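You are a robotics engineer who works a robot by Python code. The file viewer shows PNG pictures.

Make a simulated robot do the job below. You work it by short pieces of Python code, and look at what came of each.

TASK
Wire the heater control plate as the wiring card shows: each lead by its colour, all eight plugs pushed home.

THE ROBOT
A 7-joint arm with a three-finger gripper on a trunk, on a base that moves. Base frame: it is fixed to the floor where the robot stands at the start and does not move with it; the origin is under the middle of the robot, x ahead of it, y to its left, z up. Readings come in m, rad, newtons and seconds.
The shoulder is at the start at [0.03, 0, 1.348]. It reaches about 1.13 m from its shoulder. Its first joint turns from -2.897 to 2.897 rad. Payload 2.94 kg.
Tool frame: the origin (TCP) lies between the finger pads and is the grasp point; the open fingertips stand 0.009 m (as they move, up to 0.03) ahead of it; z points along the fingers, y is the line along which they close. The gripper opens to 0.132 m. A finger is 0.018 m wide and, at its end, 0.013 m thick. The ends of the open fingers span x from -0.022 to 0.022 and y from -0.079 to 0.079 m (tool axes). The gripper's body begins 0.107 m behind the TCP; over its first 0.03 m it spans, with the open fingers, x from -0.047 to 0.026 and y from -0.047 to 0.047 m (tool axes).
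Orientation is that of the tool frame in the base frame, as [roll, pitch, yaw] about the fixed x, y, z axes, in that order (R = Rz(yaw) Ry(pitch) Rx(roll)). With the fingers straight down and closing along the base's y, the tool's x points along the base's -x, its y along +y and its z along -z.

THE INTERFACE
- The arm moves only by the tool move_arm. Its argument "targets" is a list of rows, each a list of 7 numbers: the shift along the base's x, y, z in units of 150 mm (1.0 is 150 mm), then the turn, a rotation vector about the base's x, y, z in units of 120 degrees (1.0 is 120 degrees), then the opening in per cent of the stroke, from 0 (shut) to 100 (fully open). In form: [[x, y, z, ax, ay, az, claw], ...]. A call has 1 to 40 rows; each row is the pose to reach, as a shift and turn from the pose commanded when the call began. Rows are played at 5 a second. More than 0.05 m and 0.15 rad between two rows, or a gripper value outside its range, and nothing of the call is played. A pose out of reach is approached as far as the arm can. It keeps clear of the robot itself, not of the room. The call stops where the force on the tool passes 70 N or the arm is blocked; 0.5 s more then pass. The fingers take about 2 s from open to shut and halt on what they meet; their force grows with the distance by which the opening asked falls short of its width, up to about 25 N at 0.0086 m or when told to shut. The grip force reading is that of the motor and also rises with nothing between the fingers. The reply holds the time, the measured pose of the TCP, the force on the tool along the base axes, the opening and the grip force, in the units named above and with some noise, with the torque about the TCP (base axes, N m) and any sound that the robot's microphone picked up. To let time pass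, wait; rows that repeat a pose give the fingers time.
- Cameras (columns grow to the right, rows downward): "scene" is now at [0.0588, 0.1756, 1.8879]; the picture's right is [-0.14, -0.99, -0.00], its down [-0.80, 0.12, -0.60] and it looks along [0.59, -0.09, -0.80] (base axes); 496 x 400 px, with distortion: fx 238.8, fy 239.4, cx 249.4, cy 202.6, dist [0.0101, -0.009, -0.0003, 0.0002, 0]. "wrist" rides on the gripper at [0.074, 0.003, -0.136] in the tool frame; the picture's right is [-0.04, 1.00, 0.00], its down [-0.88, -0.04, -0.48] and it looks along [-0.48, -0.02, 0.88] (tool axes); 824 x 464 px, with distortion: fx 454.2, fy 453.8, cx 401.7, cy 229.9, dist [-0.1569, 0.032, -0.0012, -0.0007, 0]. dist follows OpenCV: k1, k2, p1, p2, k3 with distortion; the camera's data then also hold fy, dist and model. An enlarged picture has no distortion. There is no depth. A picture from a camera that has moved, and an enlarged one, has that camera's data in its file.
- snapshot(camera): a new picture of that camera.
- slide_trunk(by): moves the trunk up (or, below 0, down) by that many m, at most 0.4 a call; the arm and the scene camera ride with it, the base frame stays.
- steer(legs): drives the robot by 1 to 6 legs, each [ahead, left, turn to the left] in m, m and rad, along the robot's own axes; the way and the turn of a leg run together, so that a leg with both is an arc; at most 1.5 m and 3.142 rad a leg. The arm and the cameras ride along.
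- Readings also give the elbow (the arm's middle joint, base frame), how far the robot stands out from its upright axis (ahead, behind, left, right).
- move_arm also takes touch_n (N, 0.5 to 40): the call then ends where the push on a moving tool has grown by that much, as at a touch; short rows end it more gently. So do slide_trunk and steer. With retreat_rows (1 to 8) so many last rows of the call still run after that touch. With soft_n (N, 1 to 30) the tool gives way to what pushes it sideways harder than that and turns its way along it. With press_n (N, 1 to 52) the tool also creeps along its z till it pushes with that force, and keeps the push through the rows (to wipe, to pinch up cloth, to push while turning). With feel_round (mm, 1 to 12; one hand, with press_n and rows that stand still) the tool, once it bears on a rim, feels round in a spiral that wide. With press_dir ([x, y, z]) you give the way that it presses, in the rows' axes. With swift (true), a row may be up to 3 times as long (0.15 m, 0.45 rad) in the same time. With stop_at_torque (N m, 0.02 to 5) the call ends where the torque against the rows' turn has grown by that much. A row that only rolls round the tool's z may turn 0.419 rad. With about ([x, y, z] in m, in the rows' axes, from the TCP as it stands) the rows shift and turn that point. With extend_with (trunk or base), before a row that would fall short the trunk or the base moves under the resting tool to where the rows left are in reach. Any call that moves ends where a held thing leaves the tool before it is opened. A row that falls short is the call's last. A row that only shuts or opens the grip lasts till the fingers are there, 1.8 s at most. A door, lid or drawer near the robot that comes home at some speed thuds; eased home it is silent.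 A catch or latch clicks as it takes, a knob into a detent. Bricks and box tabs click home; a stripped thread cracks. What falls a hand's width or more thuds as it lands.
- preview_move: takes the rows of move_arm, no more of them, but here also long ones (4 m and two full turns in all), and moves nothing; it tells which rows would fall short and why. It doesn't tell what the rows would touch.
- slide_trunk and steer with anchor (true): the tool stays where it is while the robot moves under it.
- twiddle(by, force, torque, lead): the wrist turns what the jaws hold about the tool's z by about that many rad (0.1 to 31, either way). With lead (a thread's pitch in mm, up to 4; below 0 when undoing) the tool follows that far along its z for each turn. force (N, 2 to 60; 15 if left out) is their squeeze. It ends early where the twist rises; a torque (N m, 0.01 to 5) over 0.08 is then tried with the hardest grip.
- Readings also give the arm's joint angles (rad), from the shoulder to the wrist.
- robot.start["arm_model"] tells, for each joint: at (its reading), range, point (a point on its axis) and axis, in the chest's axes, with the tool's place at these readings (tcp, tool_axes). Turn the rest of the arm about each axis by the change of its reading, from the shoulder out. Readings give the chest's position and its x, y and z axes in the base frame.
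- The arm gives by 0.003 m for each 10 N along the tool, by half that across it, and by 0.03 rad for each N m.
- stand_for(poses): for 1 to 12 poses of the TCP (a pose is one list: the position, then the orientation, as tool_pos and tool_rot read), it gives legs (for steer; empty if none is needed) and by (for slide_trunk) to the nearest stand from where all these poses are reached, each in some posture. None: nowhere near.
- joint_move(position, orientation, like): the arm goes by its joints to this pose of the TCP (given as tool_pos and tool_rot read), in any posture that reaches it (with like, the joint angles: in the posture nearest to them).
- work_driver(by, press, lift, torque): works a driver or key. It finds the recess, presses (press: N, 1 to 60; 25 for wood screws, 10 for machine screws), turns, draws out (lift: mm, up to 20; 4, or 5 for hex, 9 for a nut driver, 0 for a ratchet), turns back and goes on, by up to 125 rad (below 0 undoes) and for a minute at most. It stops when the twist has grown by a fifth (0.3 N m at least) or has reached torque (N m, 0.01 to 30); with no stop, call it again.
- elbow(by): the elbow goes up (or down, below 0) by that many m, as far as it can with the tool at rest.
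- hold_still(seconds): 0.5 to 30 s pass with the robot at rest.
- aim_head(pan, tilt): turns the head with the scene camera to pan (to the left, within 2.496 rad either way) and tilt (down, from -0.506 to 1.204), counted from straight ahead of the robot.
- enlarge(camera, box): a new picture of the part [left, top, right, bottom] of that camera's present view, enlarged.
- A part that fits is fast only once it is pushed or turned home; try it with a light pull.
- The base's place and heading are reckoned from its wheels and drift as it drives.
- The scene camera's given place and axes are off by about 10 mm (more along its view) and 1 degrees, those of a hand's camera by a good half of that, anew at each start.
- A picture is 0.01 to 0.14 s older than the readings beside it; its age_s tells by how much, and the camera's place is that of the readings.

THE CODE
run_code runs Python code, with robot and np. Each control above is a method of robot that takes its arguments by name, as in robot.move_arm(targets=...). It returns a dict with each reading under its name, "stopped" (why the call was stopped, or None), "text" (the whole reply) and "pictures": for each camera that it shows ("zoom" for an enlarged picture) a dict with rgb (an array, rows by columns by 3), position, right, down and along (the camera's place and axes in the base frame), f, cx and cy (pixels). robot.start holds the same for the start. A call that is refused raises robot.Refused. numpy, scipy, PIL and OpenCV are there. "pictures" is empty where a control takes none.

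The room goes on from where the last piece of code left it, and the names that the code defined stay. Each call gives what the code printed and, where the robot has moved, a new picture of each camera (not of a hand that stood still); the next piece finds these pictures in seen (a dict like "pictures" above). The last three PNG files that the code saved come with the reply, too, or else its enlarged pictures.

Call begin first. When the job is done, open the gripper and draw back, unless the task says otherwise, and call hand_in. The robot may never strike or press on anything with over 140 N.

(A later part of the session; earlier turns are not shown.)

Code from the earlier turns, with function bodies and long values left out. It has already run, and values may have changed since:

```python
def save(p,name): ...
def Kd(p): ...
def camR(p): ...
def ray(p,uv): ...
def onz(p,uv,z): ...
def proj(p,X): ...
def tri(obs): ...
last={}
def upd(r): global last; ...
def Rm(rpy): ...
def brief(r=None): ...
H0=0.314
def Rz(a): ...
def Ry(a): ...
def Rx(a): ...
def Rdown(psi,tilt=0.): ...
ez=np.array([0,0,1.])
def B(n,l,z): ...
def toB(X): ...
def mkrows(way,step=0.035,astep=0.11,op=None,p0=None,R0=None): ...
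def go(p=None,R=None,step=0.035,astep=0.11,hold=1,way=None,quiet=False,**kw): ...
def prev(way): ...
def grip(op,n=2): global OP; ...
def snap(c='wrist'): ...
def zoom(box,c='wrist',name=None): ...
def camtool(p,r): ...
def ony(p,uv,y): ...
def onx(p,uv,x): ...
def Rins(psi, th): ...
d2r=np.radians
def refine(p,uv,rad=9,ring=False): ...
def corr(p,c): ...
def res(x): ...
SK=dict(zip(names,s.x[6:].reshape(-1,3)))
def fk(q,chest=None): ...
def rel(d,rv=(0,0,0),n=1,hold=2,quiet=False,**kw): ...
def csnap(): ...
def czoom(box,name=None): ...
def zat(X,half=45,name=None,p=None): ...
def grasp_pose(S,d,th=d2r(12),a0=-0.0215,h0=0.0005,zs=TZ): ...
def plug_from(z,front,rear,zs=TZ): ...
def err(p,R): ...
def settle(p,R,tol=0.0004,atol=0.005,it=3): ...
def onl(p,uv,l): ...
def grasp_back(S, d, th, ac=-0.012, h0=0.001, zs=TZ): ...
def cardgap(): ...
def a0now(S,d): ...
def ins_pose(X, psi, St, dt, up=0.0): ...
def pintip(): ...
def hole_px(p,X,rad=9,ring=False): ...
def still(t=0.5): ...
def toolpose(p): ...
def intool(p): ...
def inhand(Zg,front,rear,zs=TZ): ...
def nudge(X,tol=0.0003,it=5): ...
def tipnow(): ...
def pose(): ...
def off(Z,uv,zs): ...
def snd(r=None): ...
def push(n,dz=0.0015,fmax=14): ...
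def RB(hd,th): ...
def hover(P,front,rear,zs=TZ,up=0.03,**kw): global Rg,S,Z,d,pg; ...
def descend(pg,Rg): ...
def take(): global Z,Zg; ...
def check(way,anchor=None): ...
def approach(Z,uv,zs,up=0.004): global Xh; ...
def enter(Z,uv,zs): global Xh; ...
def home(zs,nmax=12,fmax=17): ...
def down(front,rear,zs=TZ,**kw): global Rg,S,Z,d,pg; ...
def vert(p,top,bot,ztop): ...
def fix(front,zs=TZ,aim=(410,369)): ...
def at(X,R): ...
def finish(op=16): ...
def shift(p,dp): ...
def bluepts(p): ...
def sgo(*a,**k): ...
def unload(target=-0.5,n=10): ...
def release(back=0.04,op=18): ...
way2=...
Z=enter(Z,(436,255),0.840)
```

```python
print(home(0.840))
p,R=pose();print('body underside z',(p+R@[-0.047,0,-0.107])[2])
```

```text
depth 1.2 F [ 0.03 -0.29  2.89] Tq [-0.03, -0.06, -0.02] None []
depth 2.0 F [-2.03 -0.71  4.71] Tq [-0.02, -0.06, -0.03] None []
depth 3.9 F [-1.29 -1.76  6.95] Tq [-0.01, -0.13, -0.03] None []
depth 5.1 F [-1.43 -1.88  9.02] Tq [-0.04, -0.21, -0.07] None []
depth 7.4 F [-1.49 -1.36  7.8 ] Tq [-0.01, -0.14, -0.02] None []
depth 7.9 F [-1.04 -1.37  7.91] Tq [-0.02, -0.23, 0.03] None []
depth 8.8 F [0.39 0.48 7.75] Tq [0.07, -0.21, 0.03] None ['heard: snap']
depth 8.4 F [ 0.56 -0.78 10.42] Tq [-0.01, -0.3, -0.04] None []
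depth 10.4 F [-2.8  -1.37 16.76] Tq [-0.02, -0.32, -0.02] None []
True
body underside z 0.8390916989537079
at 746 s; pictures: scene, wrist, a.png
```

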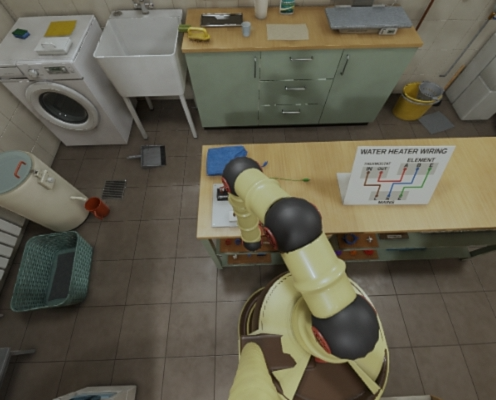

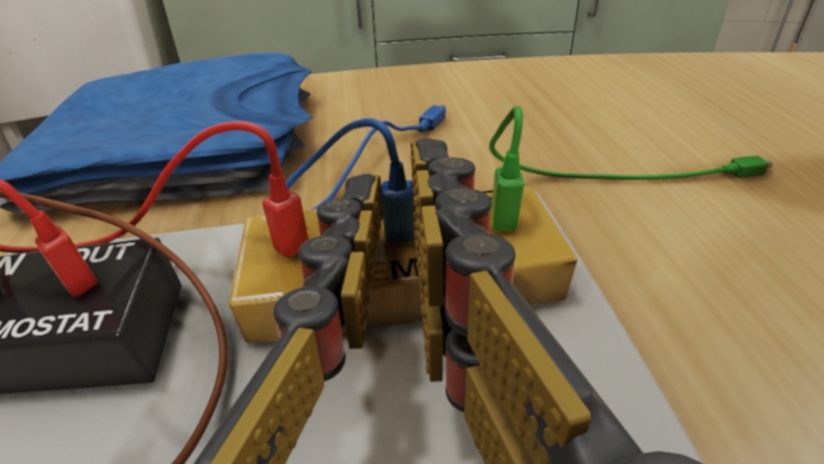

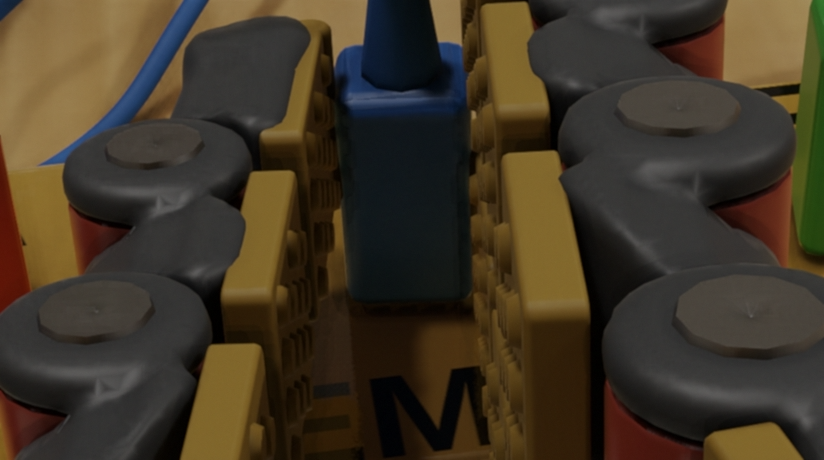

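```python
finish(op=17)
P=csnap()
```

```text
tip z 0.8305 F [-1.77, 0.99, 6.17] []
tip z 0.8305 F [1.23, 2.24, 2.04] []
tip z 0.8319 F [2.97, 1.11, -0.54] []
t 750.7 pos [0.7134, 0.4203, 0.8667] rot [3.082, -1.362, 0.227] F [-0.1, 1.0, 0.0] Tq [0.01, 0.04, 0.02] op 0.022 gf 0.1 stop None
    ['mean force: [0.88, 0.22, -0.33]', "joints allow a turn about the tool's z of: [2.967, -3.142]"]
t 752.9 pos [0.6726, 0.4134, 0.8787] rot [3.082, -1.361, 0.225] F [-0.2, 0.2, 0.1] Tq [-0.05, -0.03, -0.01] op 0.022 gf 0.1 stop None
    ['mean force: [0.12, -0.51, 0.38]', "joints allow a turn about the tool's z of: [2.793, -3.142]"]
at 753 s; pictures: scene, wrist, a.png
```

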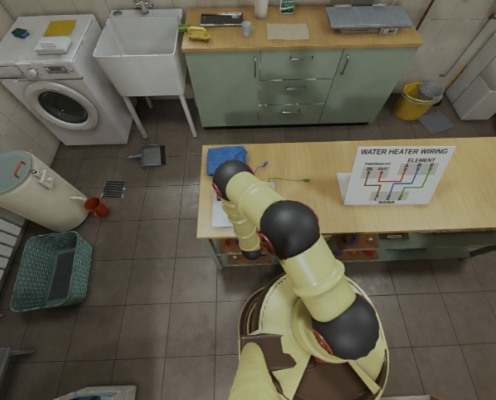

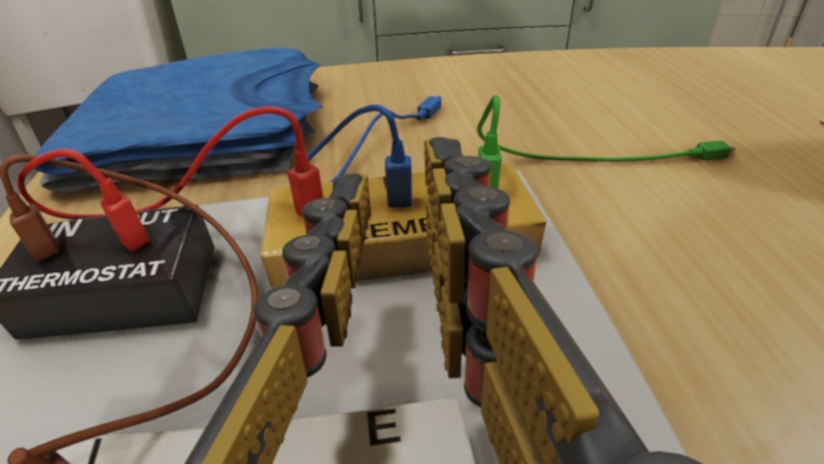

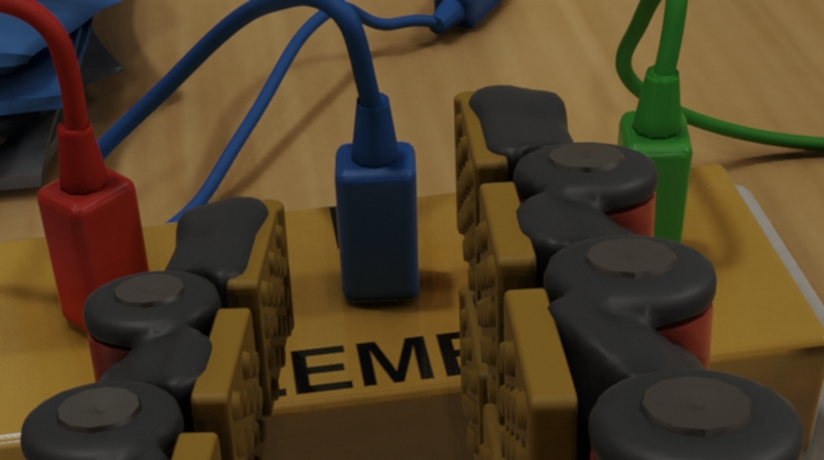

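```python
Fb=onz(P,(437,97),0.8155);Rb=onz(P,(425,106),0.8155);print(toB(Fb),toB(Rb))
p,R=pose()
sgo(p+[0,0,0.05],R,step=0.008,hold=0,touch_n=3.5,quiet=True)
sgo(way=[(p+[0,0,0.13],R),(B(0.78,0.12,1.05),RB(-70,80))],astep=0.1,quiet=True)
grip(22)
sgo(way=[(B(0.88,0.10,1.05),RB(-170,90)),(B(0.99,0.11,0.97),RB(150,100))],astep=0.11,hold=3);print(last['joint angles'])
P=csnap();print(proj(P,Fb),proj(P,Rb))
```

```text
[1.018  0.117  0.8155] [1.0016 0.131  0.8155]
t 761.0 pos [0.7056, 0.356, 1.0515] rot [3.139, -0.172, -0.91] F [-0.2, 0.1, -0.8] Tq [-0.01, 0.0, 0.0] op 0.0291 gf 0.0 stop None
    ['mean force: [-0.31, -0.31, -0.34]', "joints allow a turn about the tool's z of: [4.363, -1.571]"]
t 766.3 pos [0.9065, 0.4094, 0.9711] rot [-3.137, 0.171, 2.936] F [0.1, 0.3, 0.4] Tq [-0.02, -0.02, 0.01] op 0.0286 gf 0.0 stop None
    ['mean force: [0.41, -0.32, -0.07]', "joints allow a turn about the tool's z of: [2.094, -3.665]"]
[-0.112, 1.059, -0.04, 1.401, -0.19, 0.586, 0.787]
[432.6654 104.1274] [438.2434  72.1799]
at 766 s; pictures: scene, wrist
```

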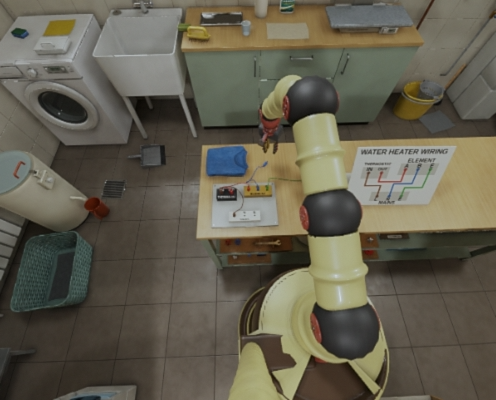

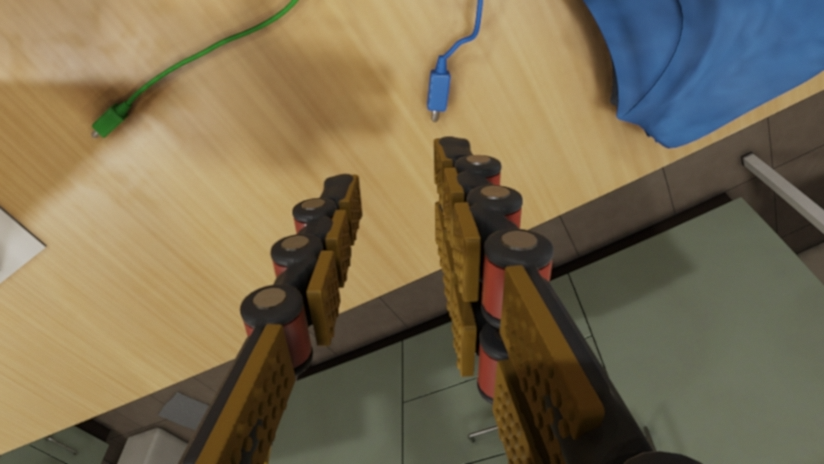

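```python
hover(P,(437,109),(440,74),up=0.035)
```

```text
len 0.0236 S [1.0226 0.1176 0.8155] dir deg -35.15235950184129
[-0.152, 1.243, 0.002, 1.246, -0.295, 0.511, 1.014] None
pred [418.1551 328.2554] [404.4803 124.7268]
at 768 s; pictures: scene, wrist, a.png
```

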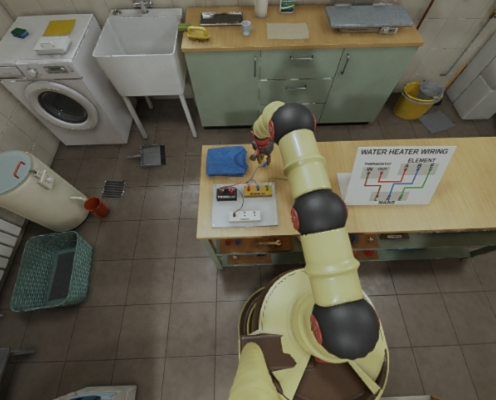

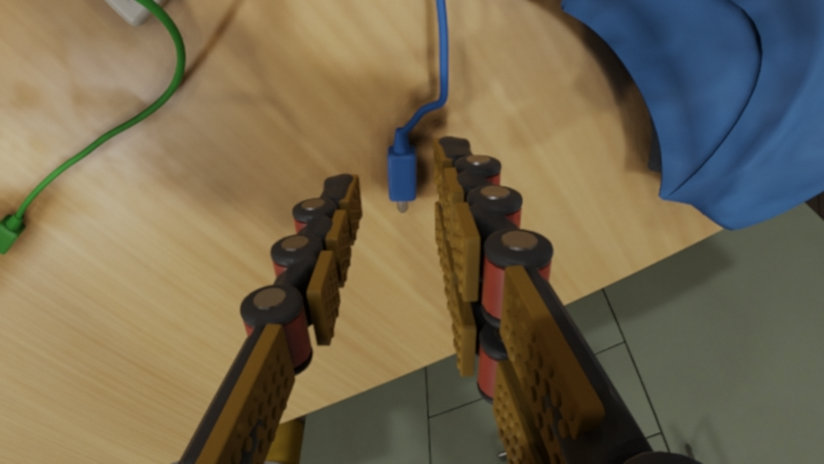

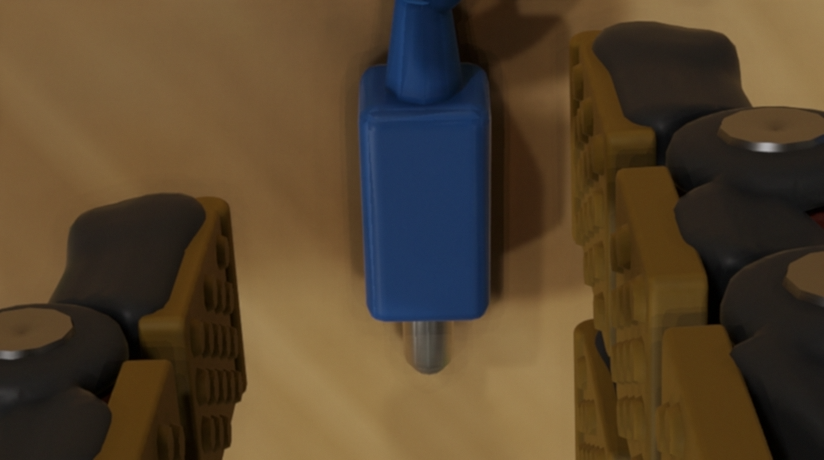

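```python
down((428,319),(425,115))
```

```text
len 0.0239 S [1.0224 0.1191 0.8155] dir deg -37.39813729016332
settled [1.9839 0.7002 0.3451] [ 0.2284  0.0364 -0.0828]
touch True d [-0.1709 -0.4736  0.2751]
at 773 s; pictures: scene, wrist, a.png
```

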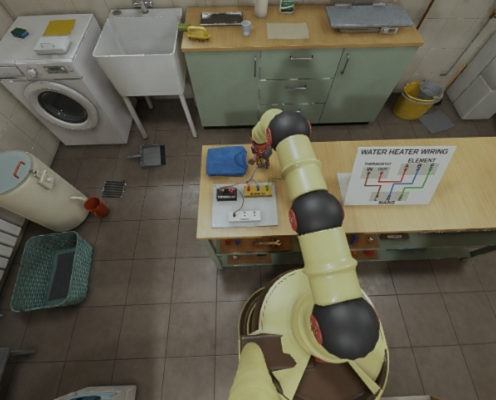

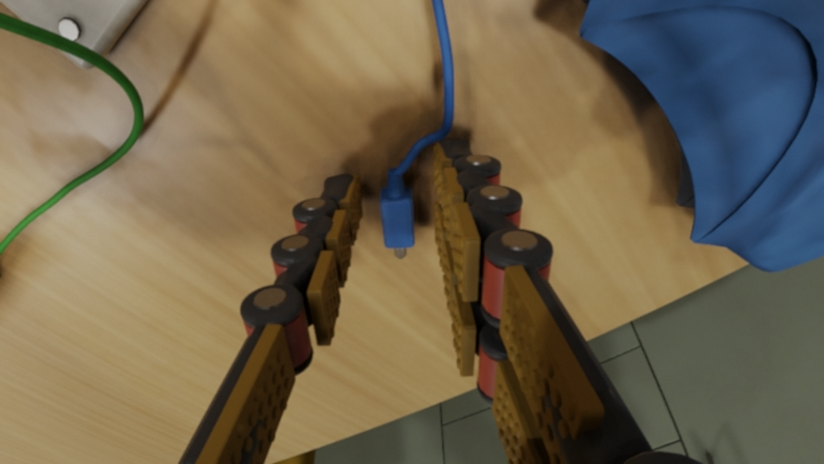

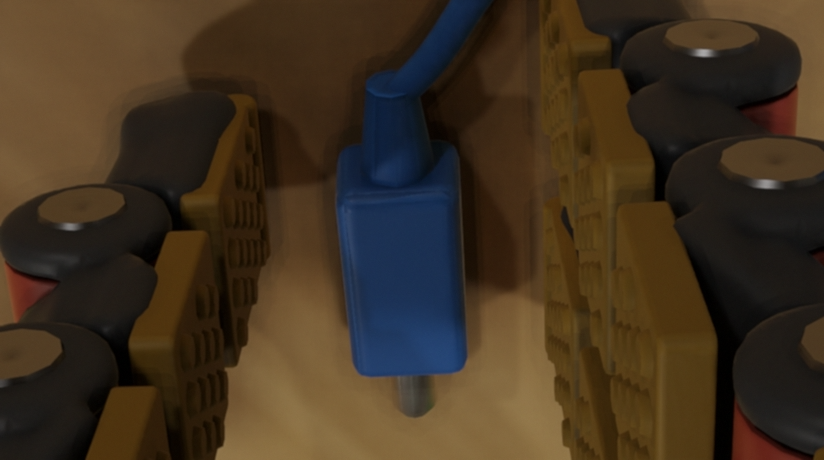

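```python
fix((410,374),aim=(412,358))
take()
```

```text
fix [ 2.081  -1.0845  0.    ]
t 776.6 pos [0.9123, 0.4352, 0.8338] rot [3.135, 0.215, 2.801] F [0.1, -0.3, -0.1] Tq [0.06, -0.02, 0.02] op 0.0133 gf 24.7 stop None
    ['mean force: [0.15, -0.1, -0.03]', "joints allow a turn about the tool's z of: [1.92, -4.014]"]
t 777.7 pos [0.9067, 0.4379, 0.864] rot [3.139, 0.21, 2.805] F [-0.3, 0.8, 0.0] Tq [0.0, 0.03, -0.02] op 0.0133 gf 24.8 stop None
    ['mean force: [-0.45, -0.22, 0.34]', "joints allow a turn about the tool's z of: [1.92, -4.014]"]
at 778 s; pictures: scene, wrist, a.png, b.png
```

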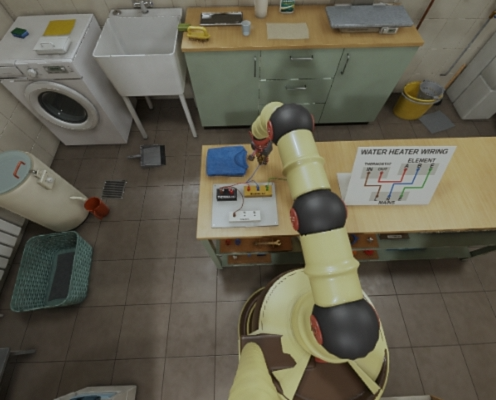

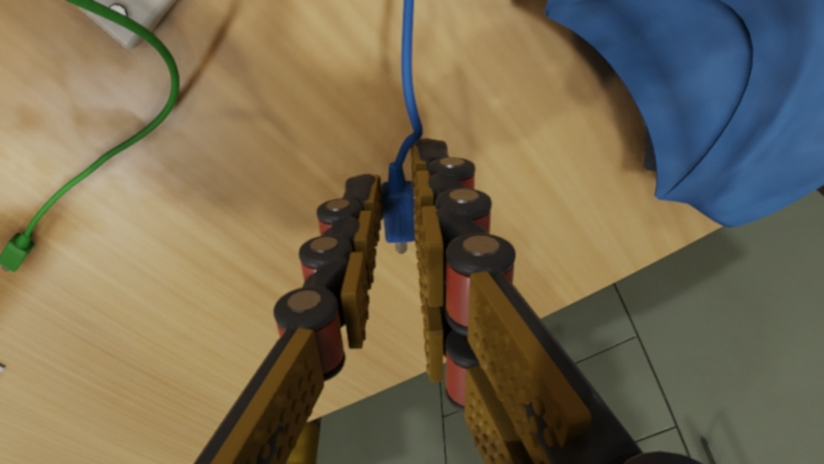

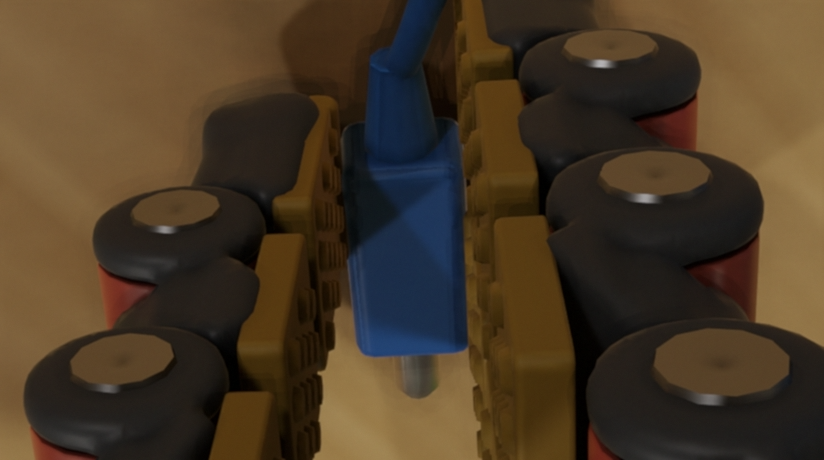

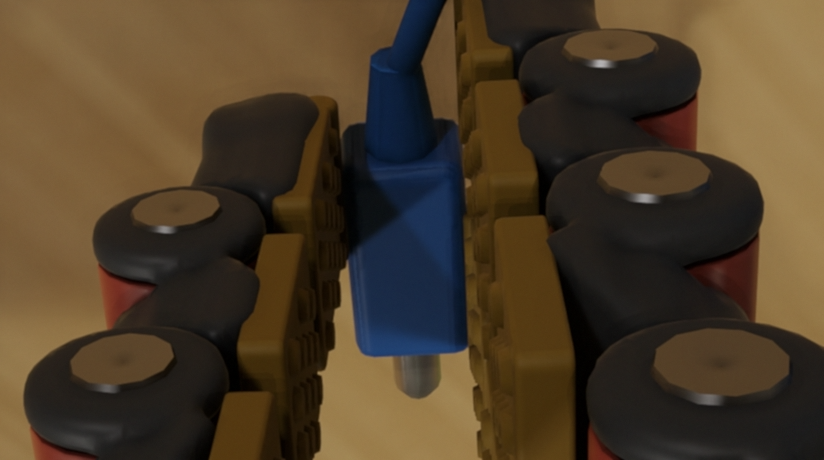

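```python
St=np.array([-0.0200,0.0024,0.0308]);dt=np.array([-0.9786,-0.005,0.2058]);dt/=np.linalg.norm(dt)
HD=H0+d2r(50)
pi_,Ri=ins_pose(SK['N'],HD,St,dt,0.025)
way=[(B(0.97,0.13,0.98),RB(135,95)),(B(0.90,0.14,1.08),RB(100,70)),(B(0.80,0.19,1.10),RB(65,35)),(B(0.72,0.23,1.05),Ri),(pi_+[0,0,0.04],Ri),(pi_,Ri)]
check(way+[(pi_-[0,0,0.045],Ri)],SK['B'])
sgo(way=way[:2],step=0.01,astep=0.06,hold=2,touch_n=3)
zoom([205,140,305,230],c='scene',name='c.png');
```

```text
card gap 0.346, lead span 0.228
every row is in reach
t 788.0 pos [0.8107, 0.4115, 1.0783] rot [3.137, -0.346, 2.06] F [-0.5, -0.3, 0.9] Tq [-0.01, 0.0, -0.04] op 0.0133 gf 24.9 stop None
    ['mean force: [-0.31, -0.04, 0.04]', "joints allow a turn about the tool's z of: [1.92, -4.014]"]
at 788 s; pictures: scene, wrist, c.png
```

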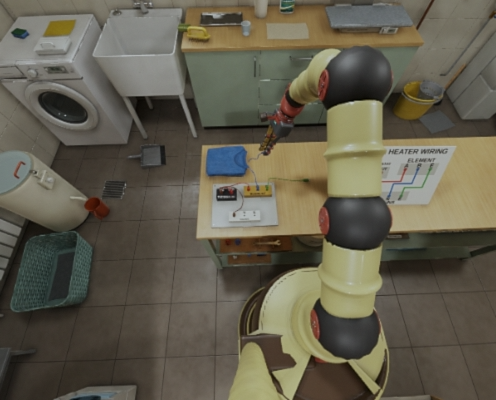

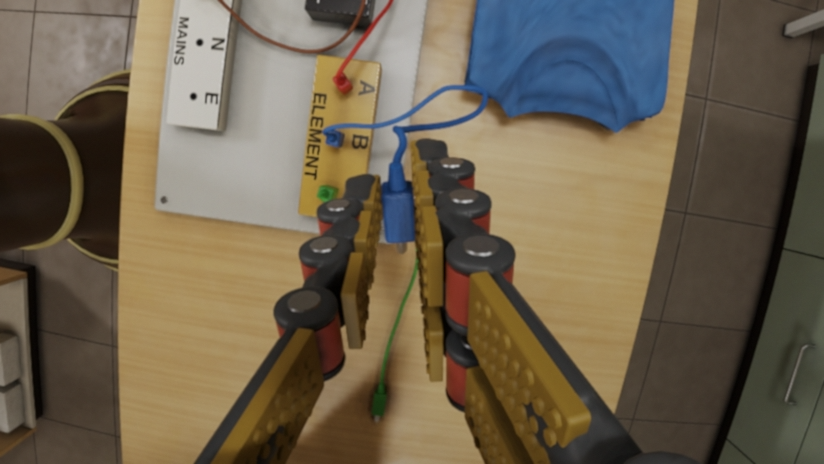

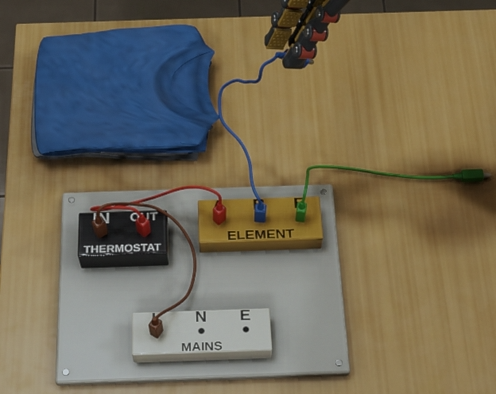

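```python
sgo(way=way[2:4],step=0.01,astep=0.06,hold=1,touch_n=3,quiet=True)
zoom([205,140,305,230],c='scene',name='b.png');
sgo(way=way[4:],step=0.008,astep=0.06,hold=3,touch_n=3);print(last['joint angles'])
Z=czoom([330,190,470,330],'a.png');print('pin',proj(Z,pintip()),'hole',proj(Z,SK['N']))
zoom([205,165,285,230],c='scene',name='c.png');
```

```text
t 804.2 pos [0.5793, 0.4272, 0.8985] rot [3.109, -1.36, 1.217] F [0.6, -0.1, -0.3] Tq [0.0, 0.0, 0.0] op 0.0133 gf 25.1 stop None
    ['mean force: [-0.08, 0.12, 0.2]', "joints allow a turn about the tool's z of: [3.316, -2.793]"]
[0.089, 1.026, 0.792, 1.723, 2.215, 1.6, -0.333]
pin [417.266  198.5628] hole [418.0158 327.6081]
at 804 s; pictures: scene, wrist, b.png, a.png, c.png
```

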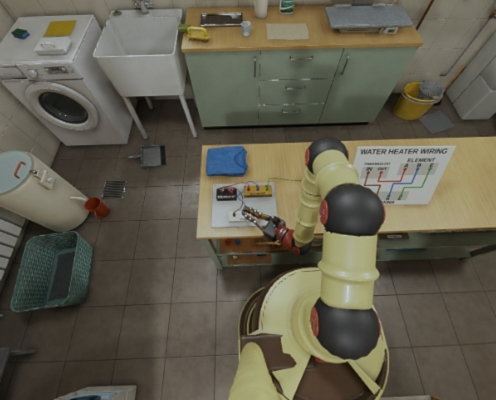

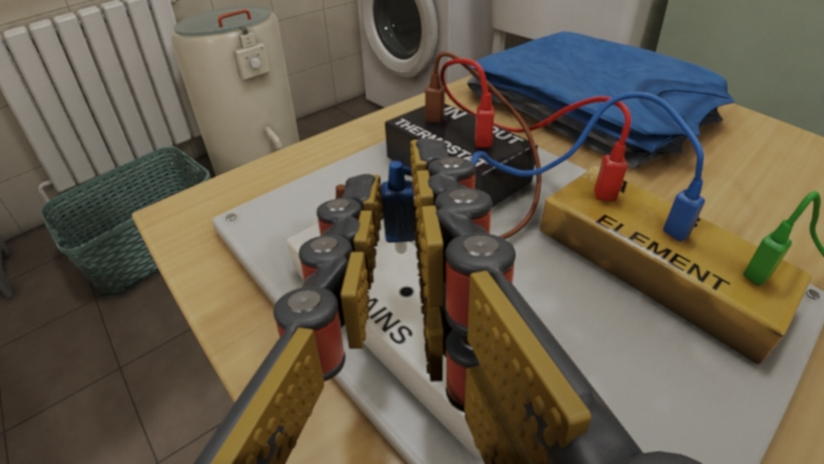

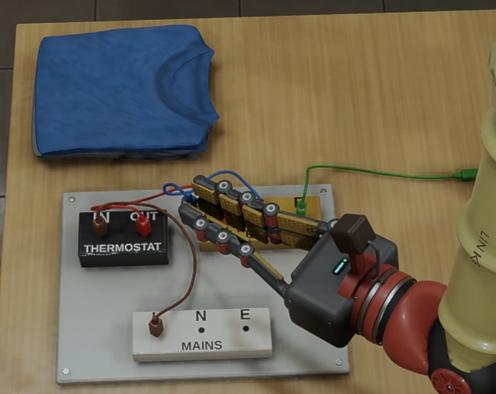

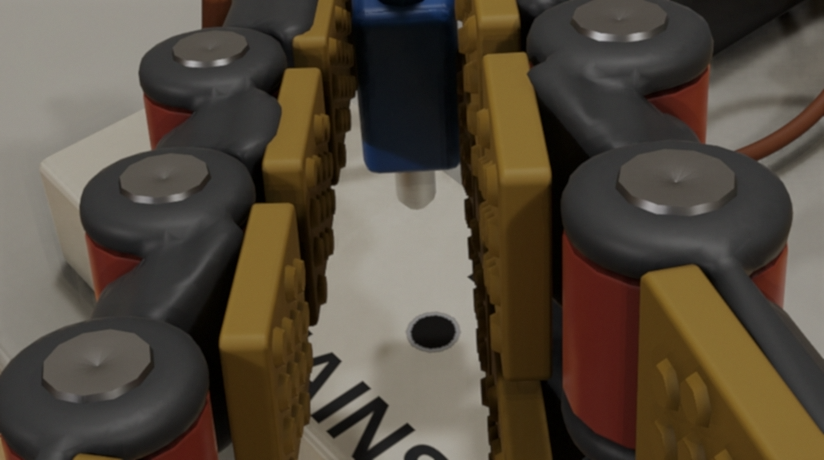

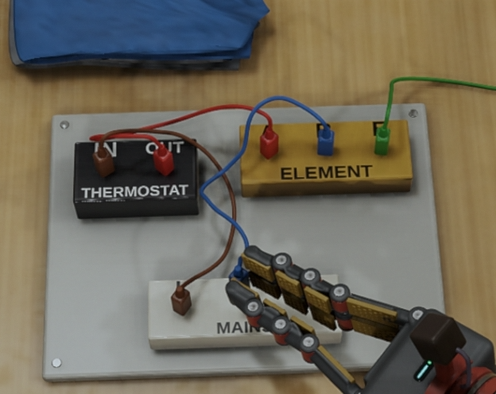

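```python
Z=approach(Z,(433,331),0.8383)
```

```text
hole-pin: ahead -0.86 left -1.16 down 25.33
pin [420.9891 205.5506] hole [423.489  236.8525] F [-0.04, 0.05, -0.4]
at 806 s; pictures: scene, wrist, a.png
```

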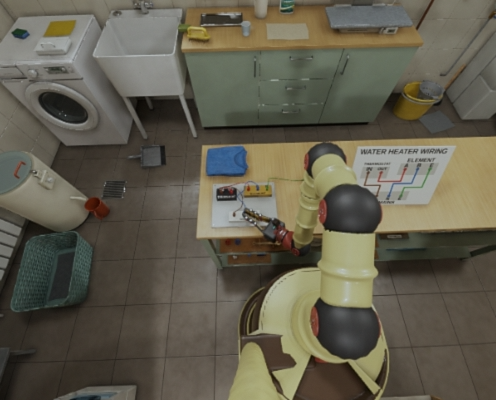

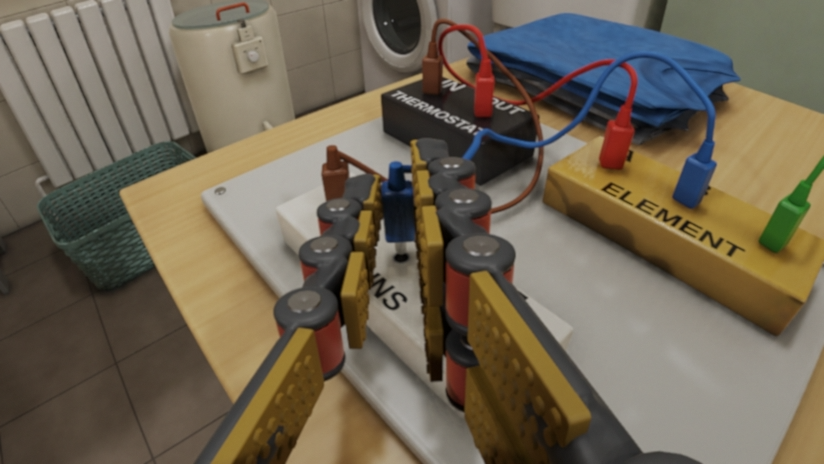

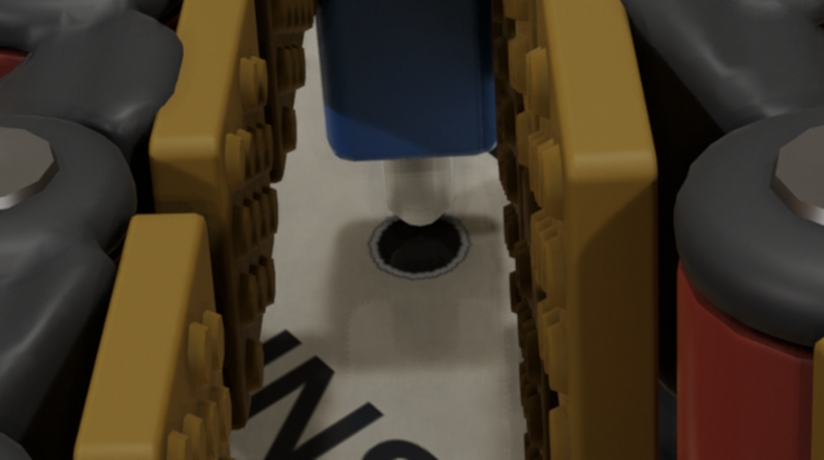

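```python
Z=enter(Z,(421,241),0.8383)
```

```text
hole-pin: ahead -1.60 left 0.11 down 2.24
touch True depth -2.32 [0.79, 0.13, -0.05]
pin [421.1092 205.1865] hole [446.1141 217.1452]
at 809 s; pictures: scene, wrist, a.png
```

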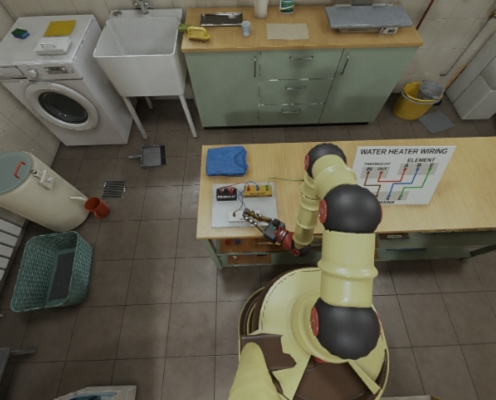

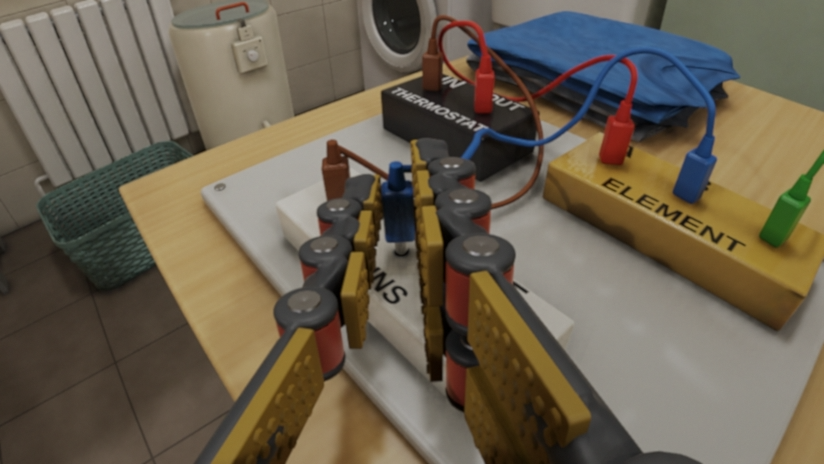

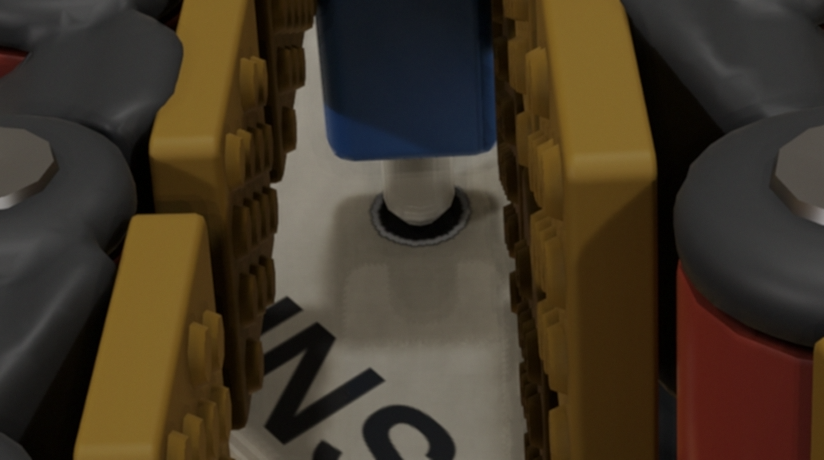

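```python
hv=np.array([np.cos(HD),np.sin(HD),0]);lf=np.cross(ez,hv)
for i in range(3):
    rel([0,0,-0.001],hold=4,quiet=True);f=np.array(last['mean force'])
    print('depth %.1f'%((0.8383-pintip()[2])*1000),'ahead %.2f left %.2f up %.2f'%(f@hv,f@lf,f[2]))
    if f[2]>3 or abs(f@hv)>2: break
Z=czoom([350,215,450,295],'a.png')
```

```text
depth 0.6 ahead 0.63 left -0.61 up 1.64
depth 1.0 ahead -0.42 left -0.97 up 2.09
depth 2.8 ahead -1.33 left -1.83 up 3.39
at 813 s; pictures: scene, wrist, a.png
```

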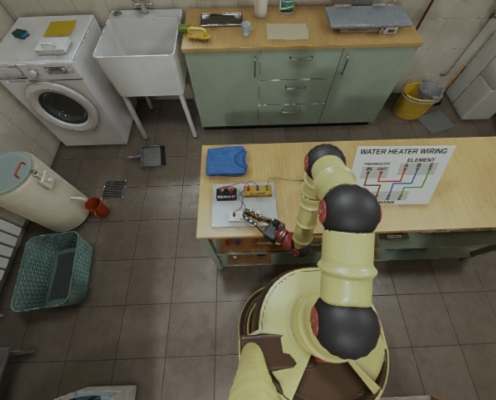

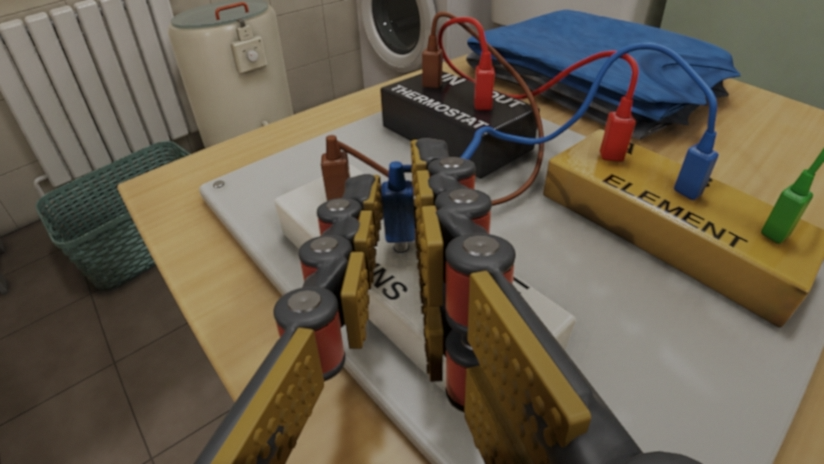

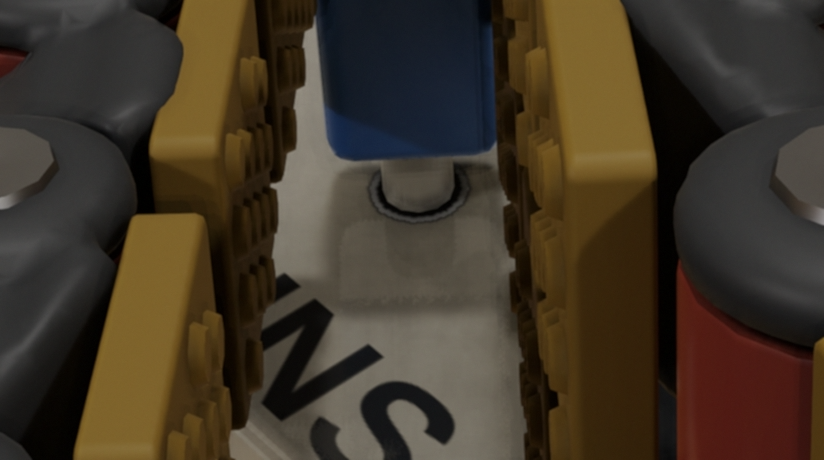

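```python
print(home(0.8383))
```

```text
depth 2.8 F [ 0.74 -1.3   4.71] Tq [0.08, -0.11, -0.04] None []
depth 3.3 F [-0.03 -0.08  6.97] Tq [0.22, -0.09, -0.02] None []
depth 4.9 F [-0.67  0.47  7.76] Tq [0.23, -0.06, 0.03] None []
depth 4.1 F [-0.72 -1.74 10.  ] Tq [0.19, -0.14, -0.01] None []
depth 7.6 F [-0.67 -1.48  7.75] Tq [0.2, -0.05, 0.0] None ['heard: snap']
depth 9.2 F [-2.08  0.24  7.95] Tq [0.21, 0.03, 0.07] None []
depth 9.1 F [-1.04  0.87 15.15] Tq [0.34, -0.09, 0.04] None []
True
at 821 s; pictures: scene, wrist, a.png
```

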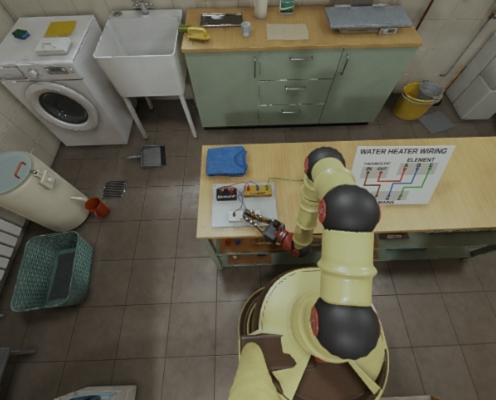

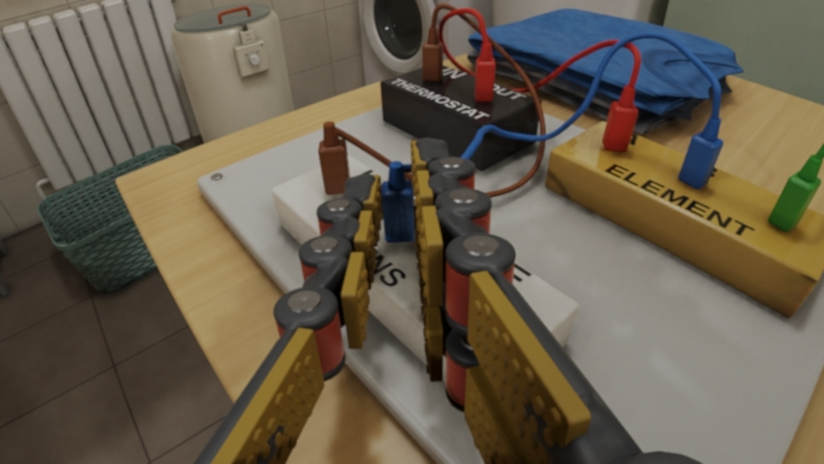

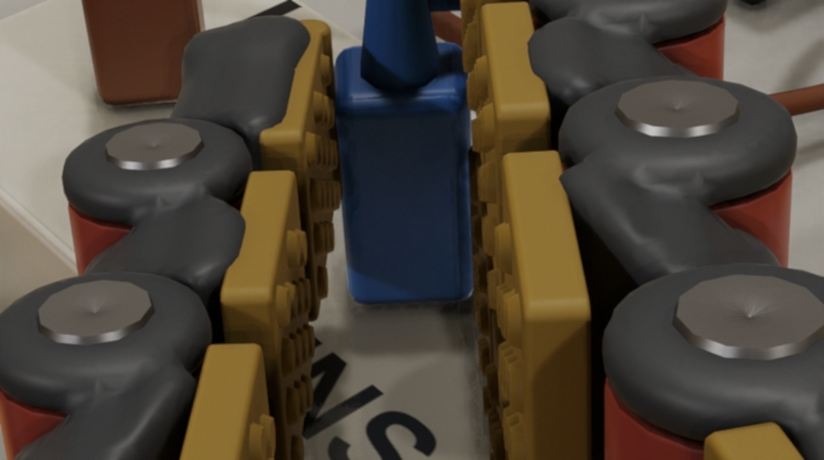

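```python
finish(op=18)
rel(-0.03*hv+0.01*ez,n=4,touch_n=3);assert not last['stopped']
zoom([205,165,285,230],c='scene',name='c.png');
```

```text
tip z 0.8294 F [-0.31, 0.89, 2.56] []
tip z 0.8295 F [0.06, 0.19, -0.56] []
t 824.4 pos [0.58, 0.4247, 0.8647] rot [3.108, -1.359, 1.219] F [0.2, 1.1, -0.7] Tq [0.0, 0.02, -0.02] op 0.024 gf 0.1 stop None
    ['mean force: [0.19, 0.42, -0.65]', "joints allow a turn about the tool's z of: [3.316, -2.793]"]
t 826.7 pos [0.5645, 0.3879, 0.8774] rot [3.11, -1.359, 1.218] F [0.0, 0.3, 0.3] Tq [-0.05, 0.01, 0.02] op 0.024 gf 0.0 stop None
    ['mean force: [0.21, 0.11, 0.05]', "joints allow a turn about the tool's z of: [3.491, -2.793]"]
t 829.5 pos [0.5528, 0.3603, 0.8866] rot [3.109, -1.36, 1.214] F [0.5, -0.4, 0.3] Tq [0.0, 0.04, -0.01] op 0.024 gf 0.0 stop None
    ['mean force: [-0.02, 0.11, -0.09]', "joints allow a turn about the tool's z of: [3.491, -2.793]"]
at 830 s; pictures: scene, wrist, a.png, c.png
```

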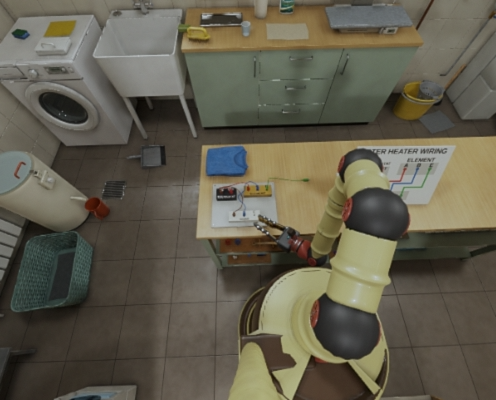

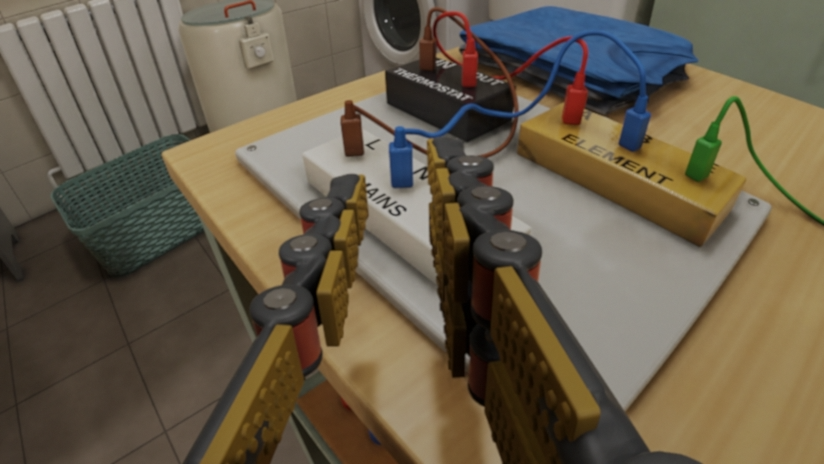

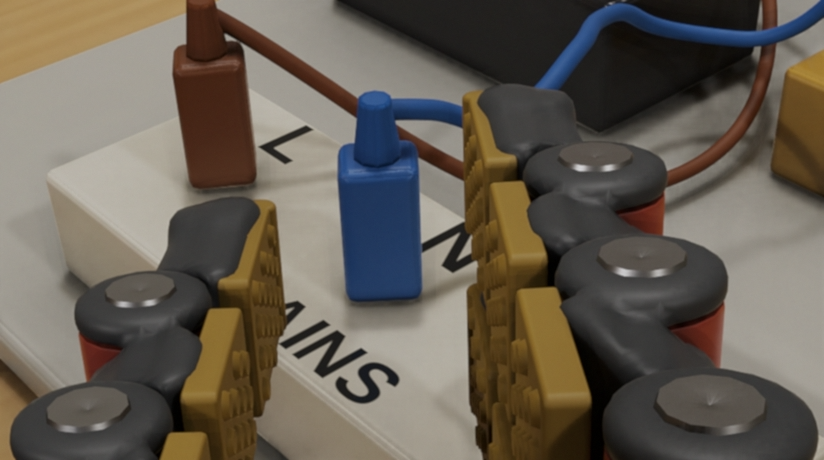

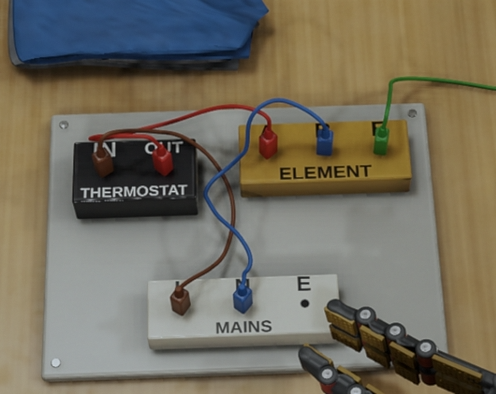

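```python
p,R=pose()
sgo(way=[(p+[0,0,0.10],R),(B(0.74,0.05,1.02),RB(80,80))],astep=0.1,quiet=True)
grip(22)
sgo(B(0.88,-0.05,0.95),RB(100,97),hold=3);cardgap()
P=csnap()
```

```text
t 834.5 pos [0.6914, 0.2765, 1.0198] rot [3.138, -0.177, 1.712] F [0.0, 0.2, 0.5] Tq [-0.02, 0.04, 0.0] op 0.029 gf 0.0 stop None
    ['mean force: [0.3, -0.12, 0.11]', "joints allow a turn about the tool's z of: [1.745, -4.189]"]
t 836.7 pos [0.854, 0.2257, 0.9486] rot [-3.141, 0.127, 2.064] F [-0.1, -0.2, 0.1] Tq [0.03, 0.0, -0.01] op 0.029 gf 0.0 stop None
    ['mean force: [0.4, -0.35, 0.04]', "joints allow a turn about the tool's z of: [1.396, -4.363]"]
axis-to-card 0.212 q [0.106, 0.976, -0.028, 1.662, -0.255, 0.506, 1.508]
at 837 s; pictures: scene, wrist
```

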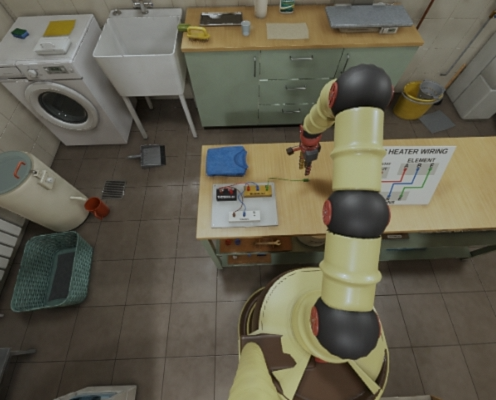

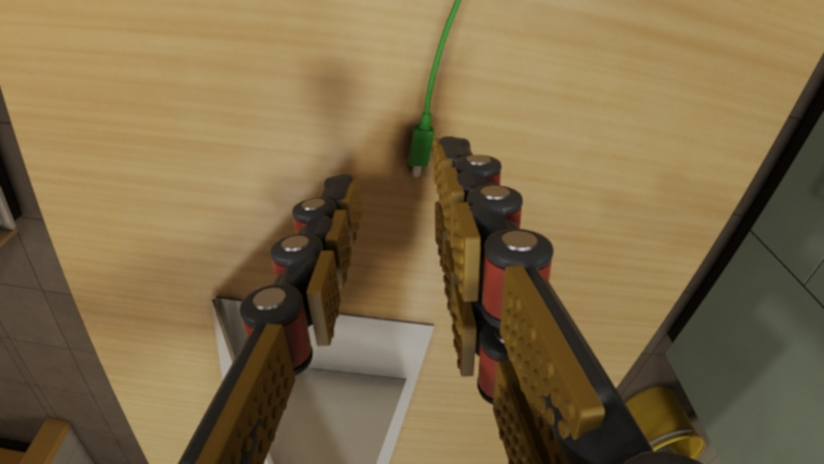

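```python
hover(P,(418,165),(423,131),up=0.035);cardgap()
```

```text
len 0.0236 S [ 0.9003 -0.0928  0.8155] dir deg -89.11635748874967
[0.098, 1.134, 0.01, 1.51, -0.445, 0.497, 1.852] None
pred [415.1835 328.8672] [405.0646 126.557 ]
axis-to-card 0.206 q [0.098, 1.134, 0.01, 1.51, -0.445, 0.497, 1.852]
at 838 s; pictures: scene, wrist, a.png
```

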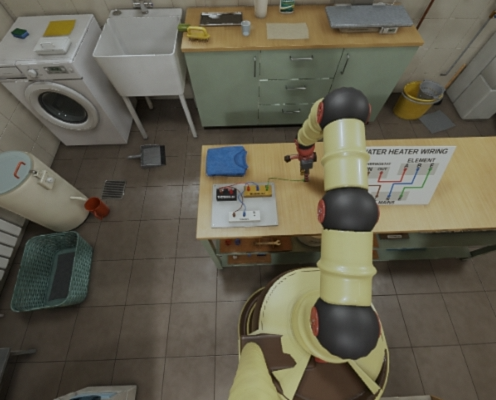

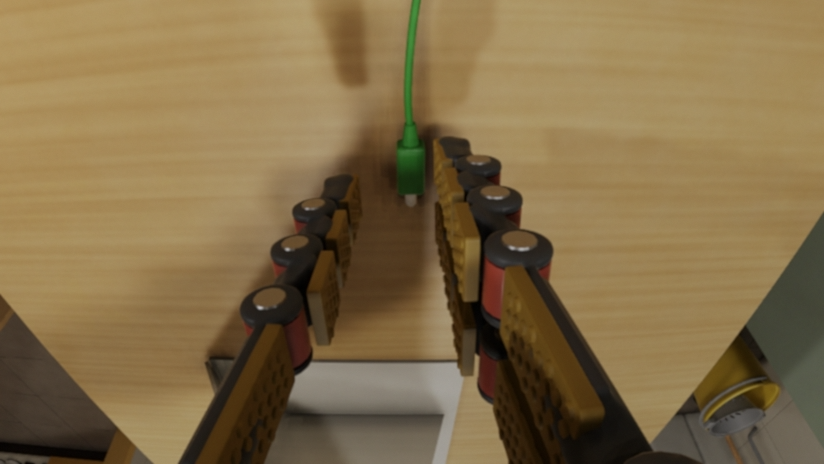

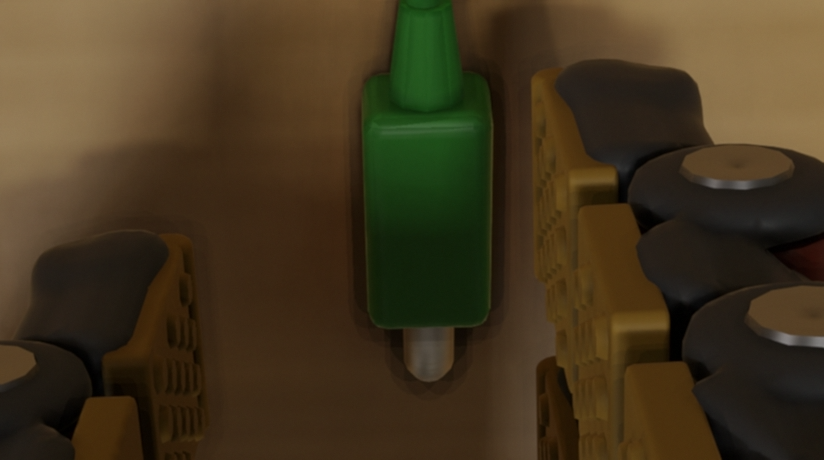

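```python
down((429,326),(427,124))
```

```text
len 0.0239 S [ 0.9017 -0.0926  0.8155] dir deg -90.75143017998452
settled [ 0.838  -0.7522 -0.5797] [ 0.0247 -0.0076  0.1667]
touch True d [-0.4597 -1.0701 -0.4388]
at 844 s; pictures: scene, wrist, a.png
```

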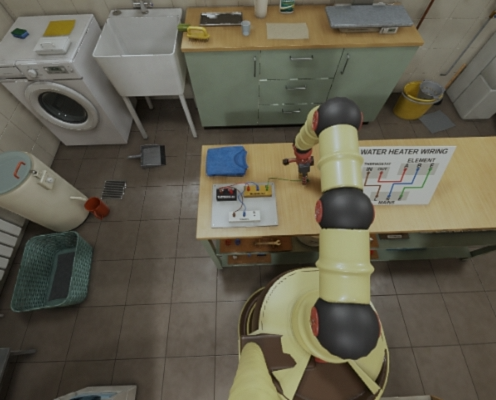

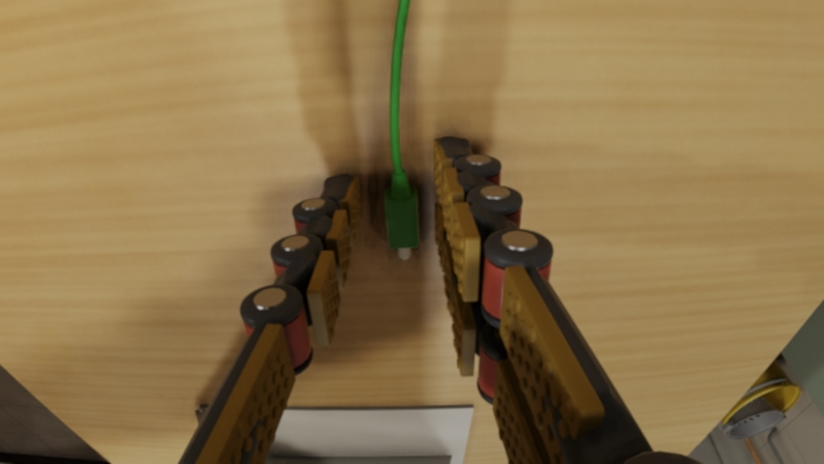

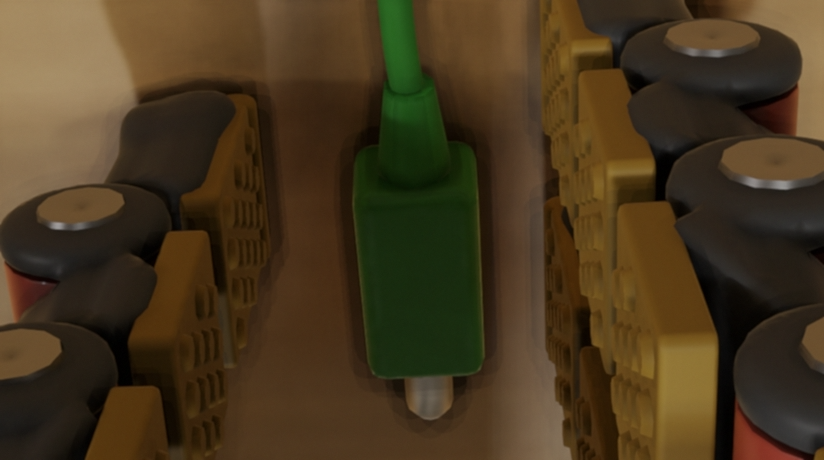

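```python
fix((428,375),aim=(414,362))
take()
```

```text
fix [ 1.9347 -1.4592  0.    ]
t 846.9 pos [0.8784, 0.2132, 0.8346] rot [3.137, 0.211, 1.87] F [-0.1, 0.4, 0.0] Tq [-0.01, 0.01, 0.0] op 0.0129 gf 25.5 stop None
    ['mean force: [0.02, 0.21, 0.06]', "joints allow a turn about the tool's z of: [1.047, -4.887]"]
t 848.0 pos [0.8754, 0.2183, 0.8636] rot [3.137, 0.211, 1.87] F [0.2, 0.0, 0.1] Tq [-0.02, -0.04, 0.0] op 0.0129 gf 24.4 stop None
    ['mean force: [-0.48, 0.18, -0.01]', "joints allow a turn about the tool's z of: [1.047, -4.887]"]
at 848 s; pictures: scene, wrist, a.png, b.png
```

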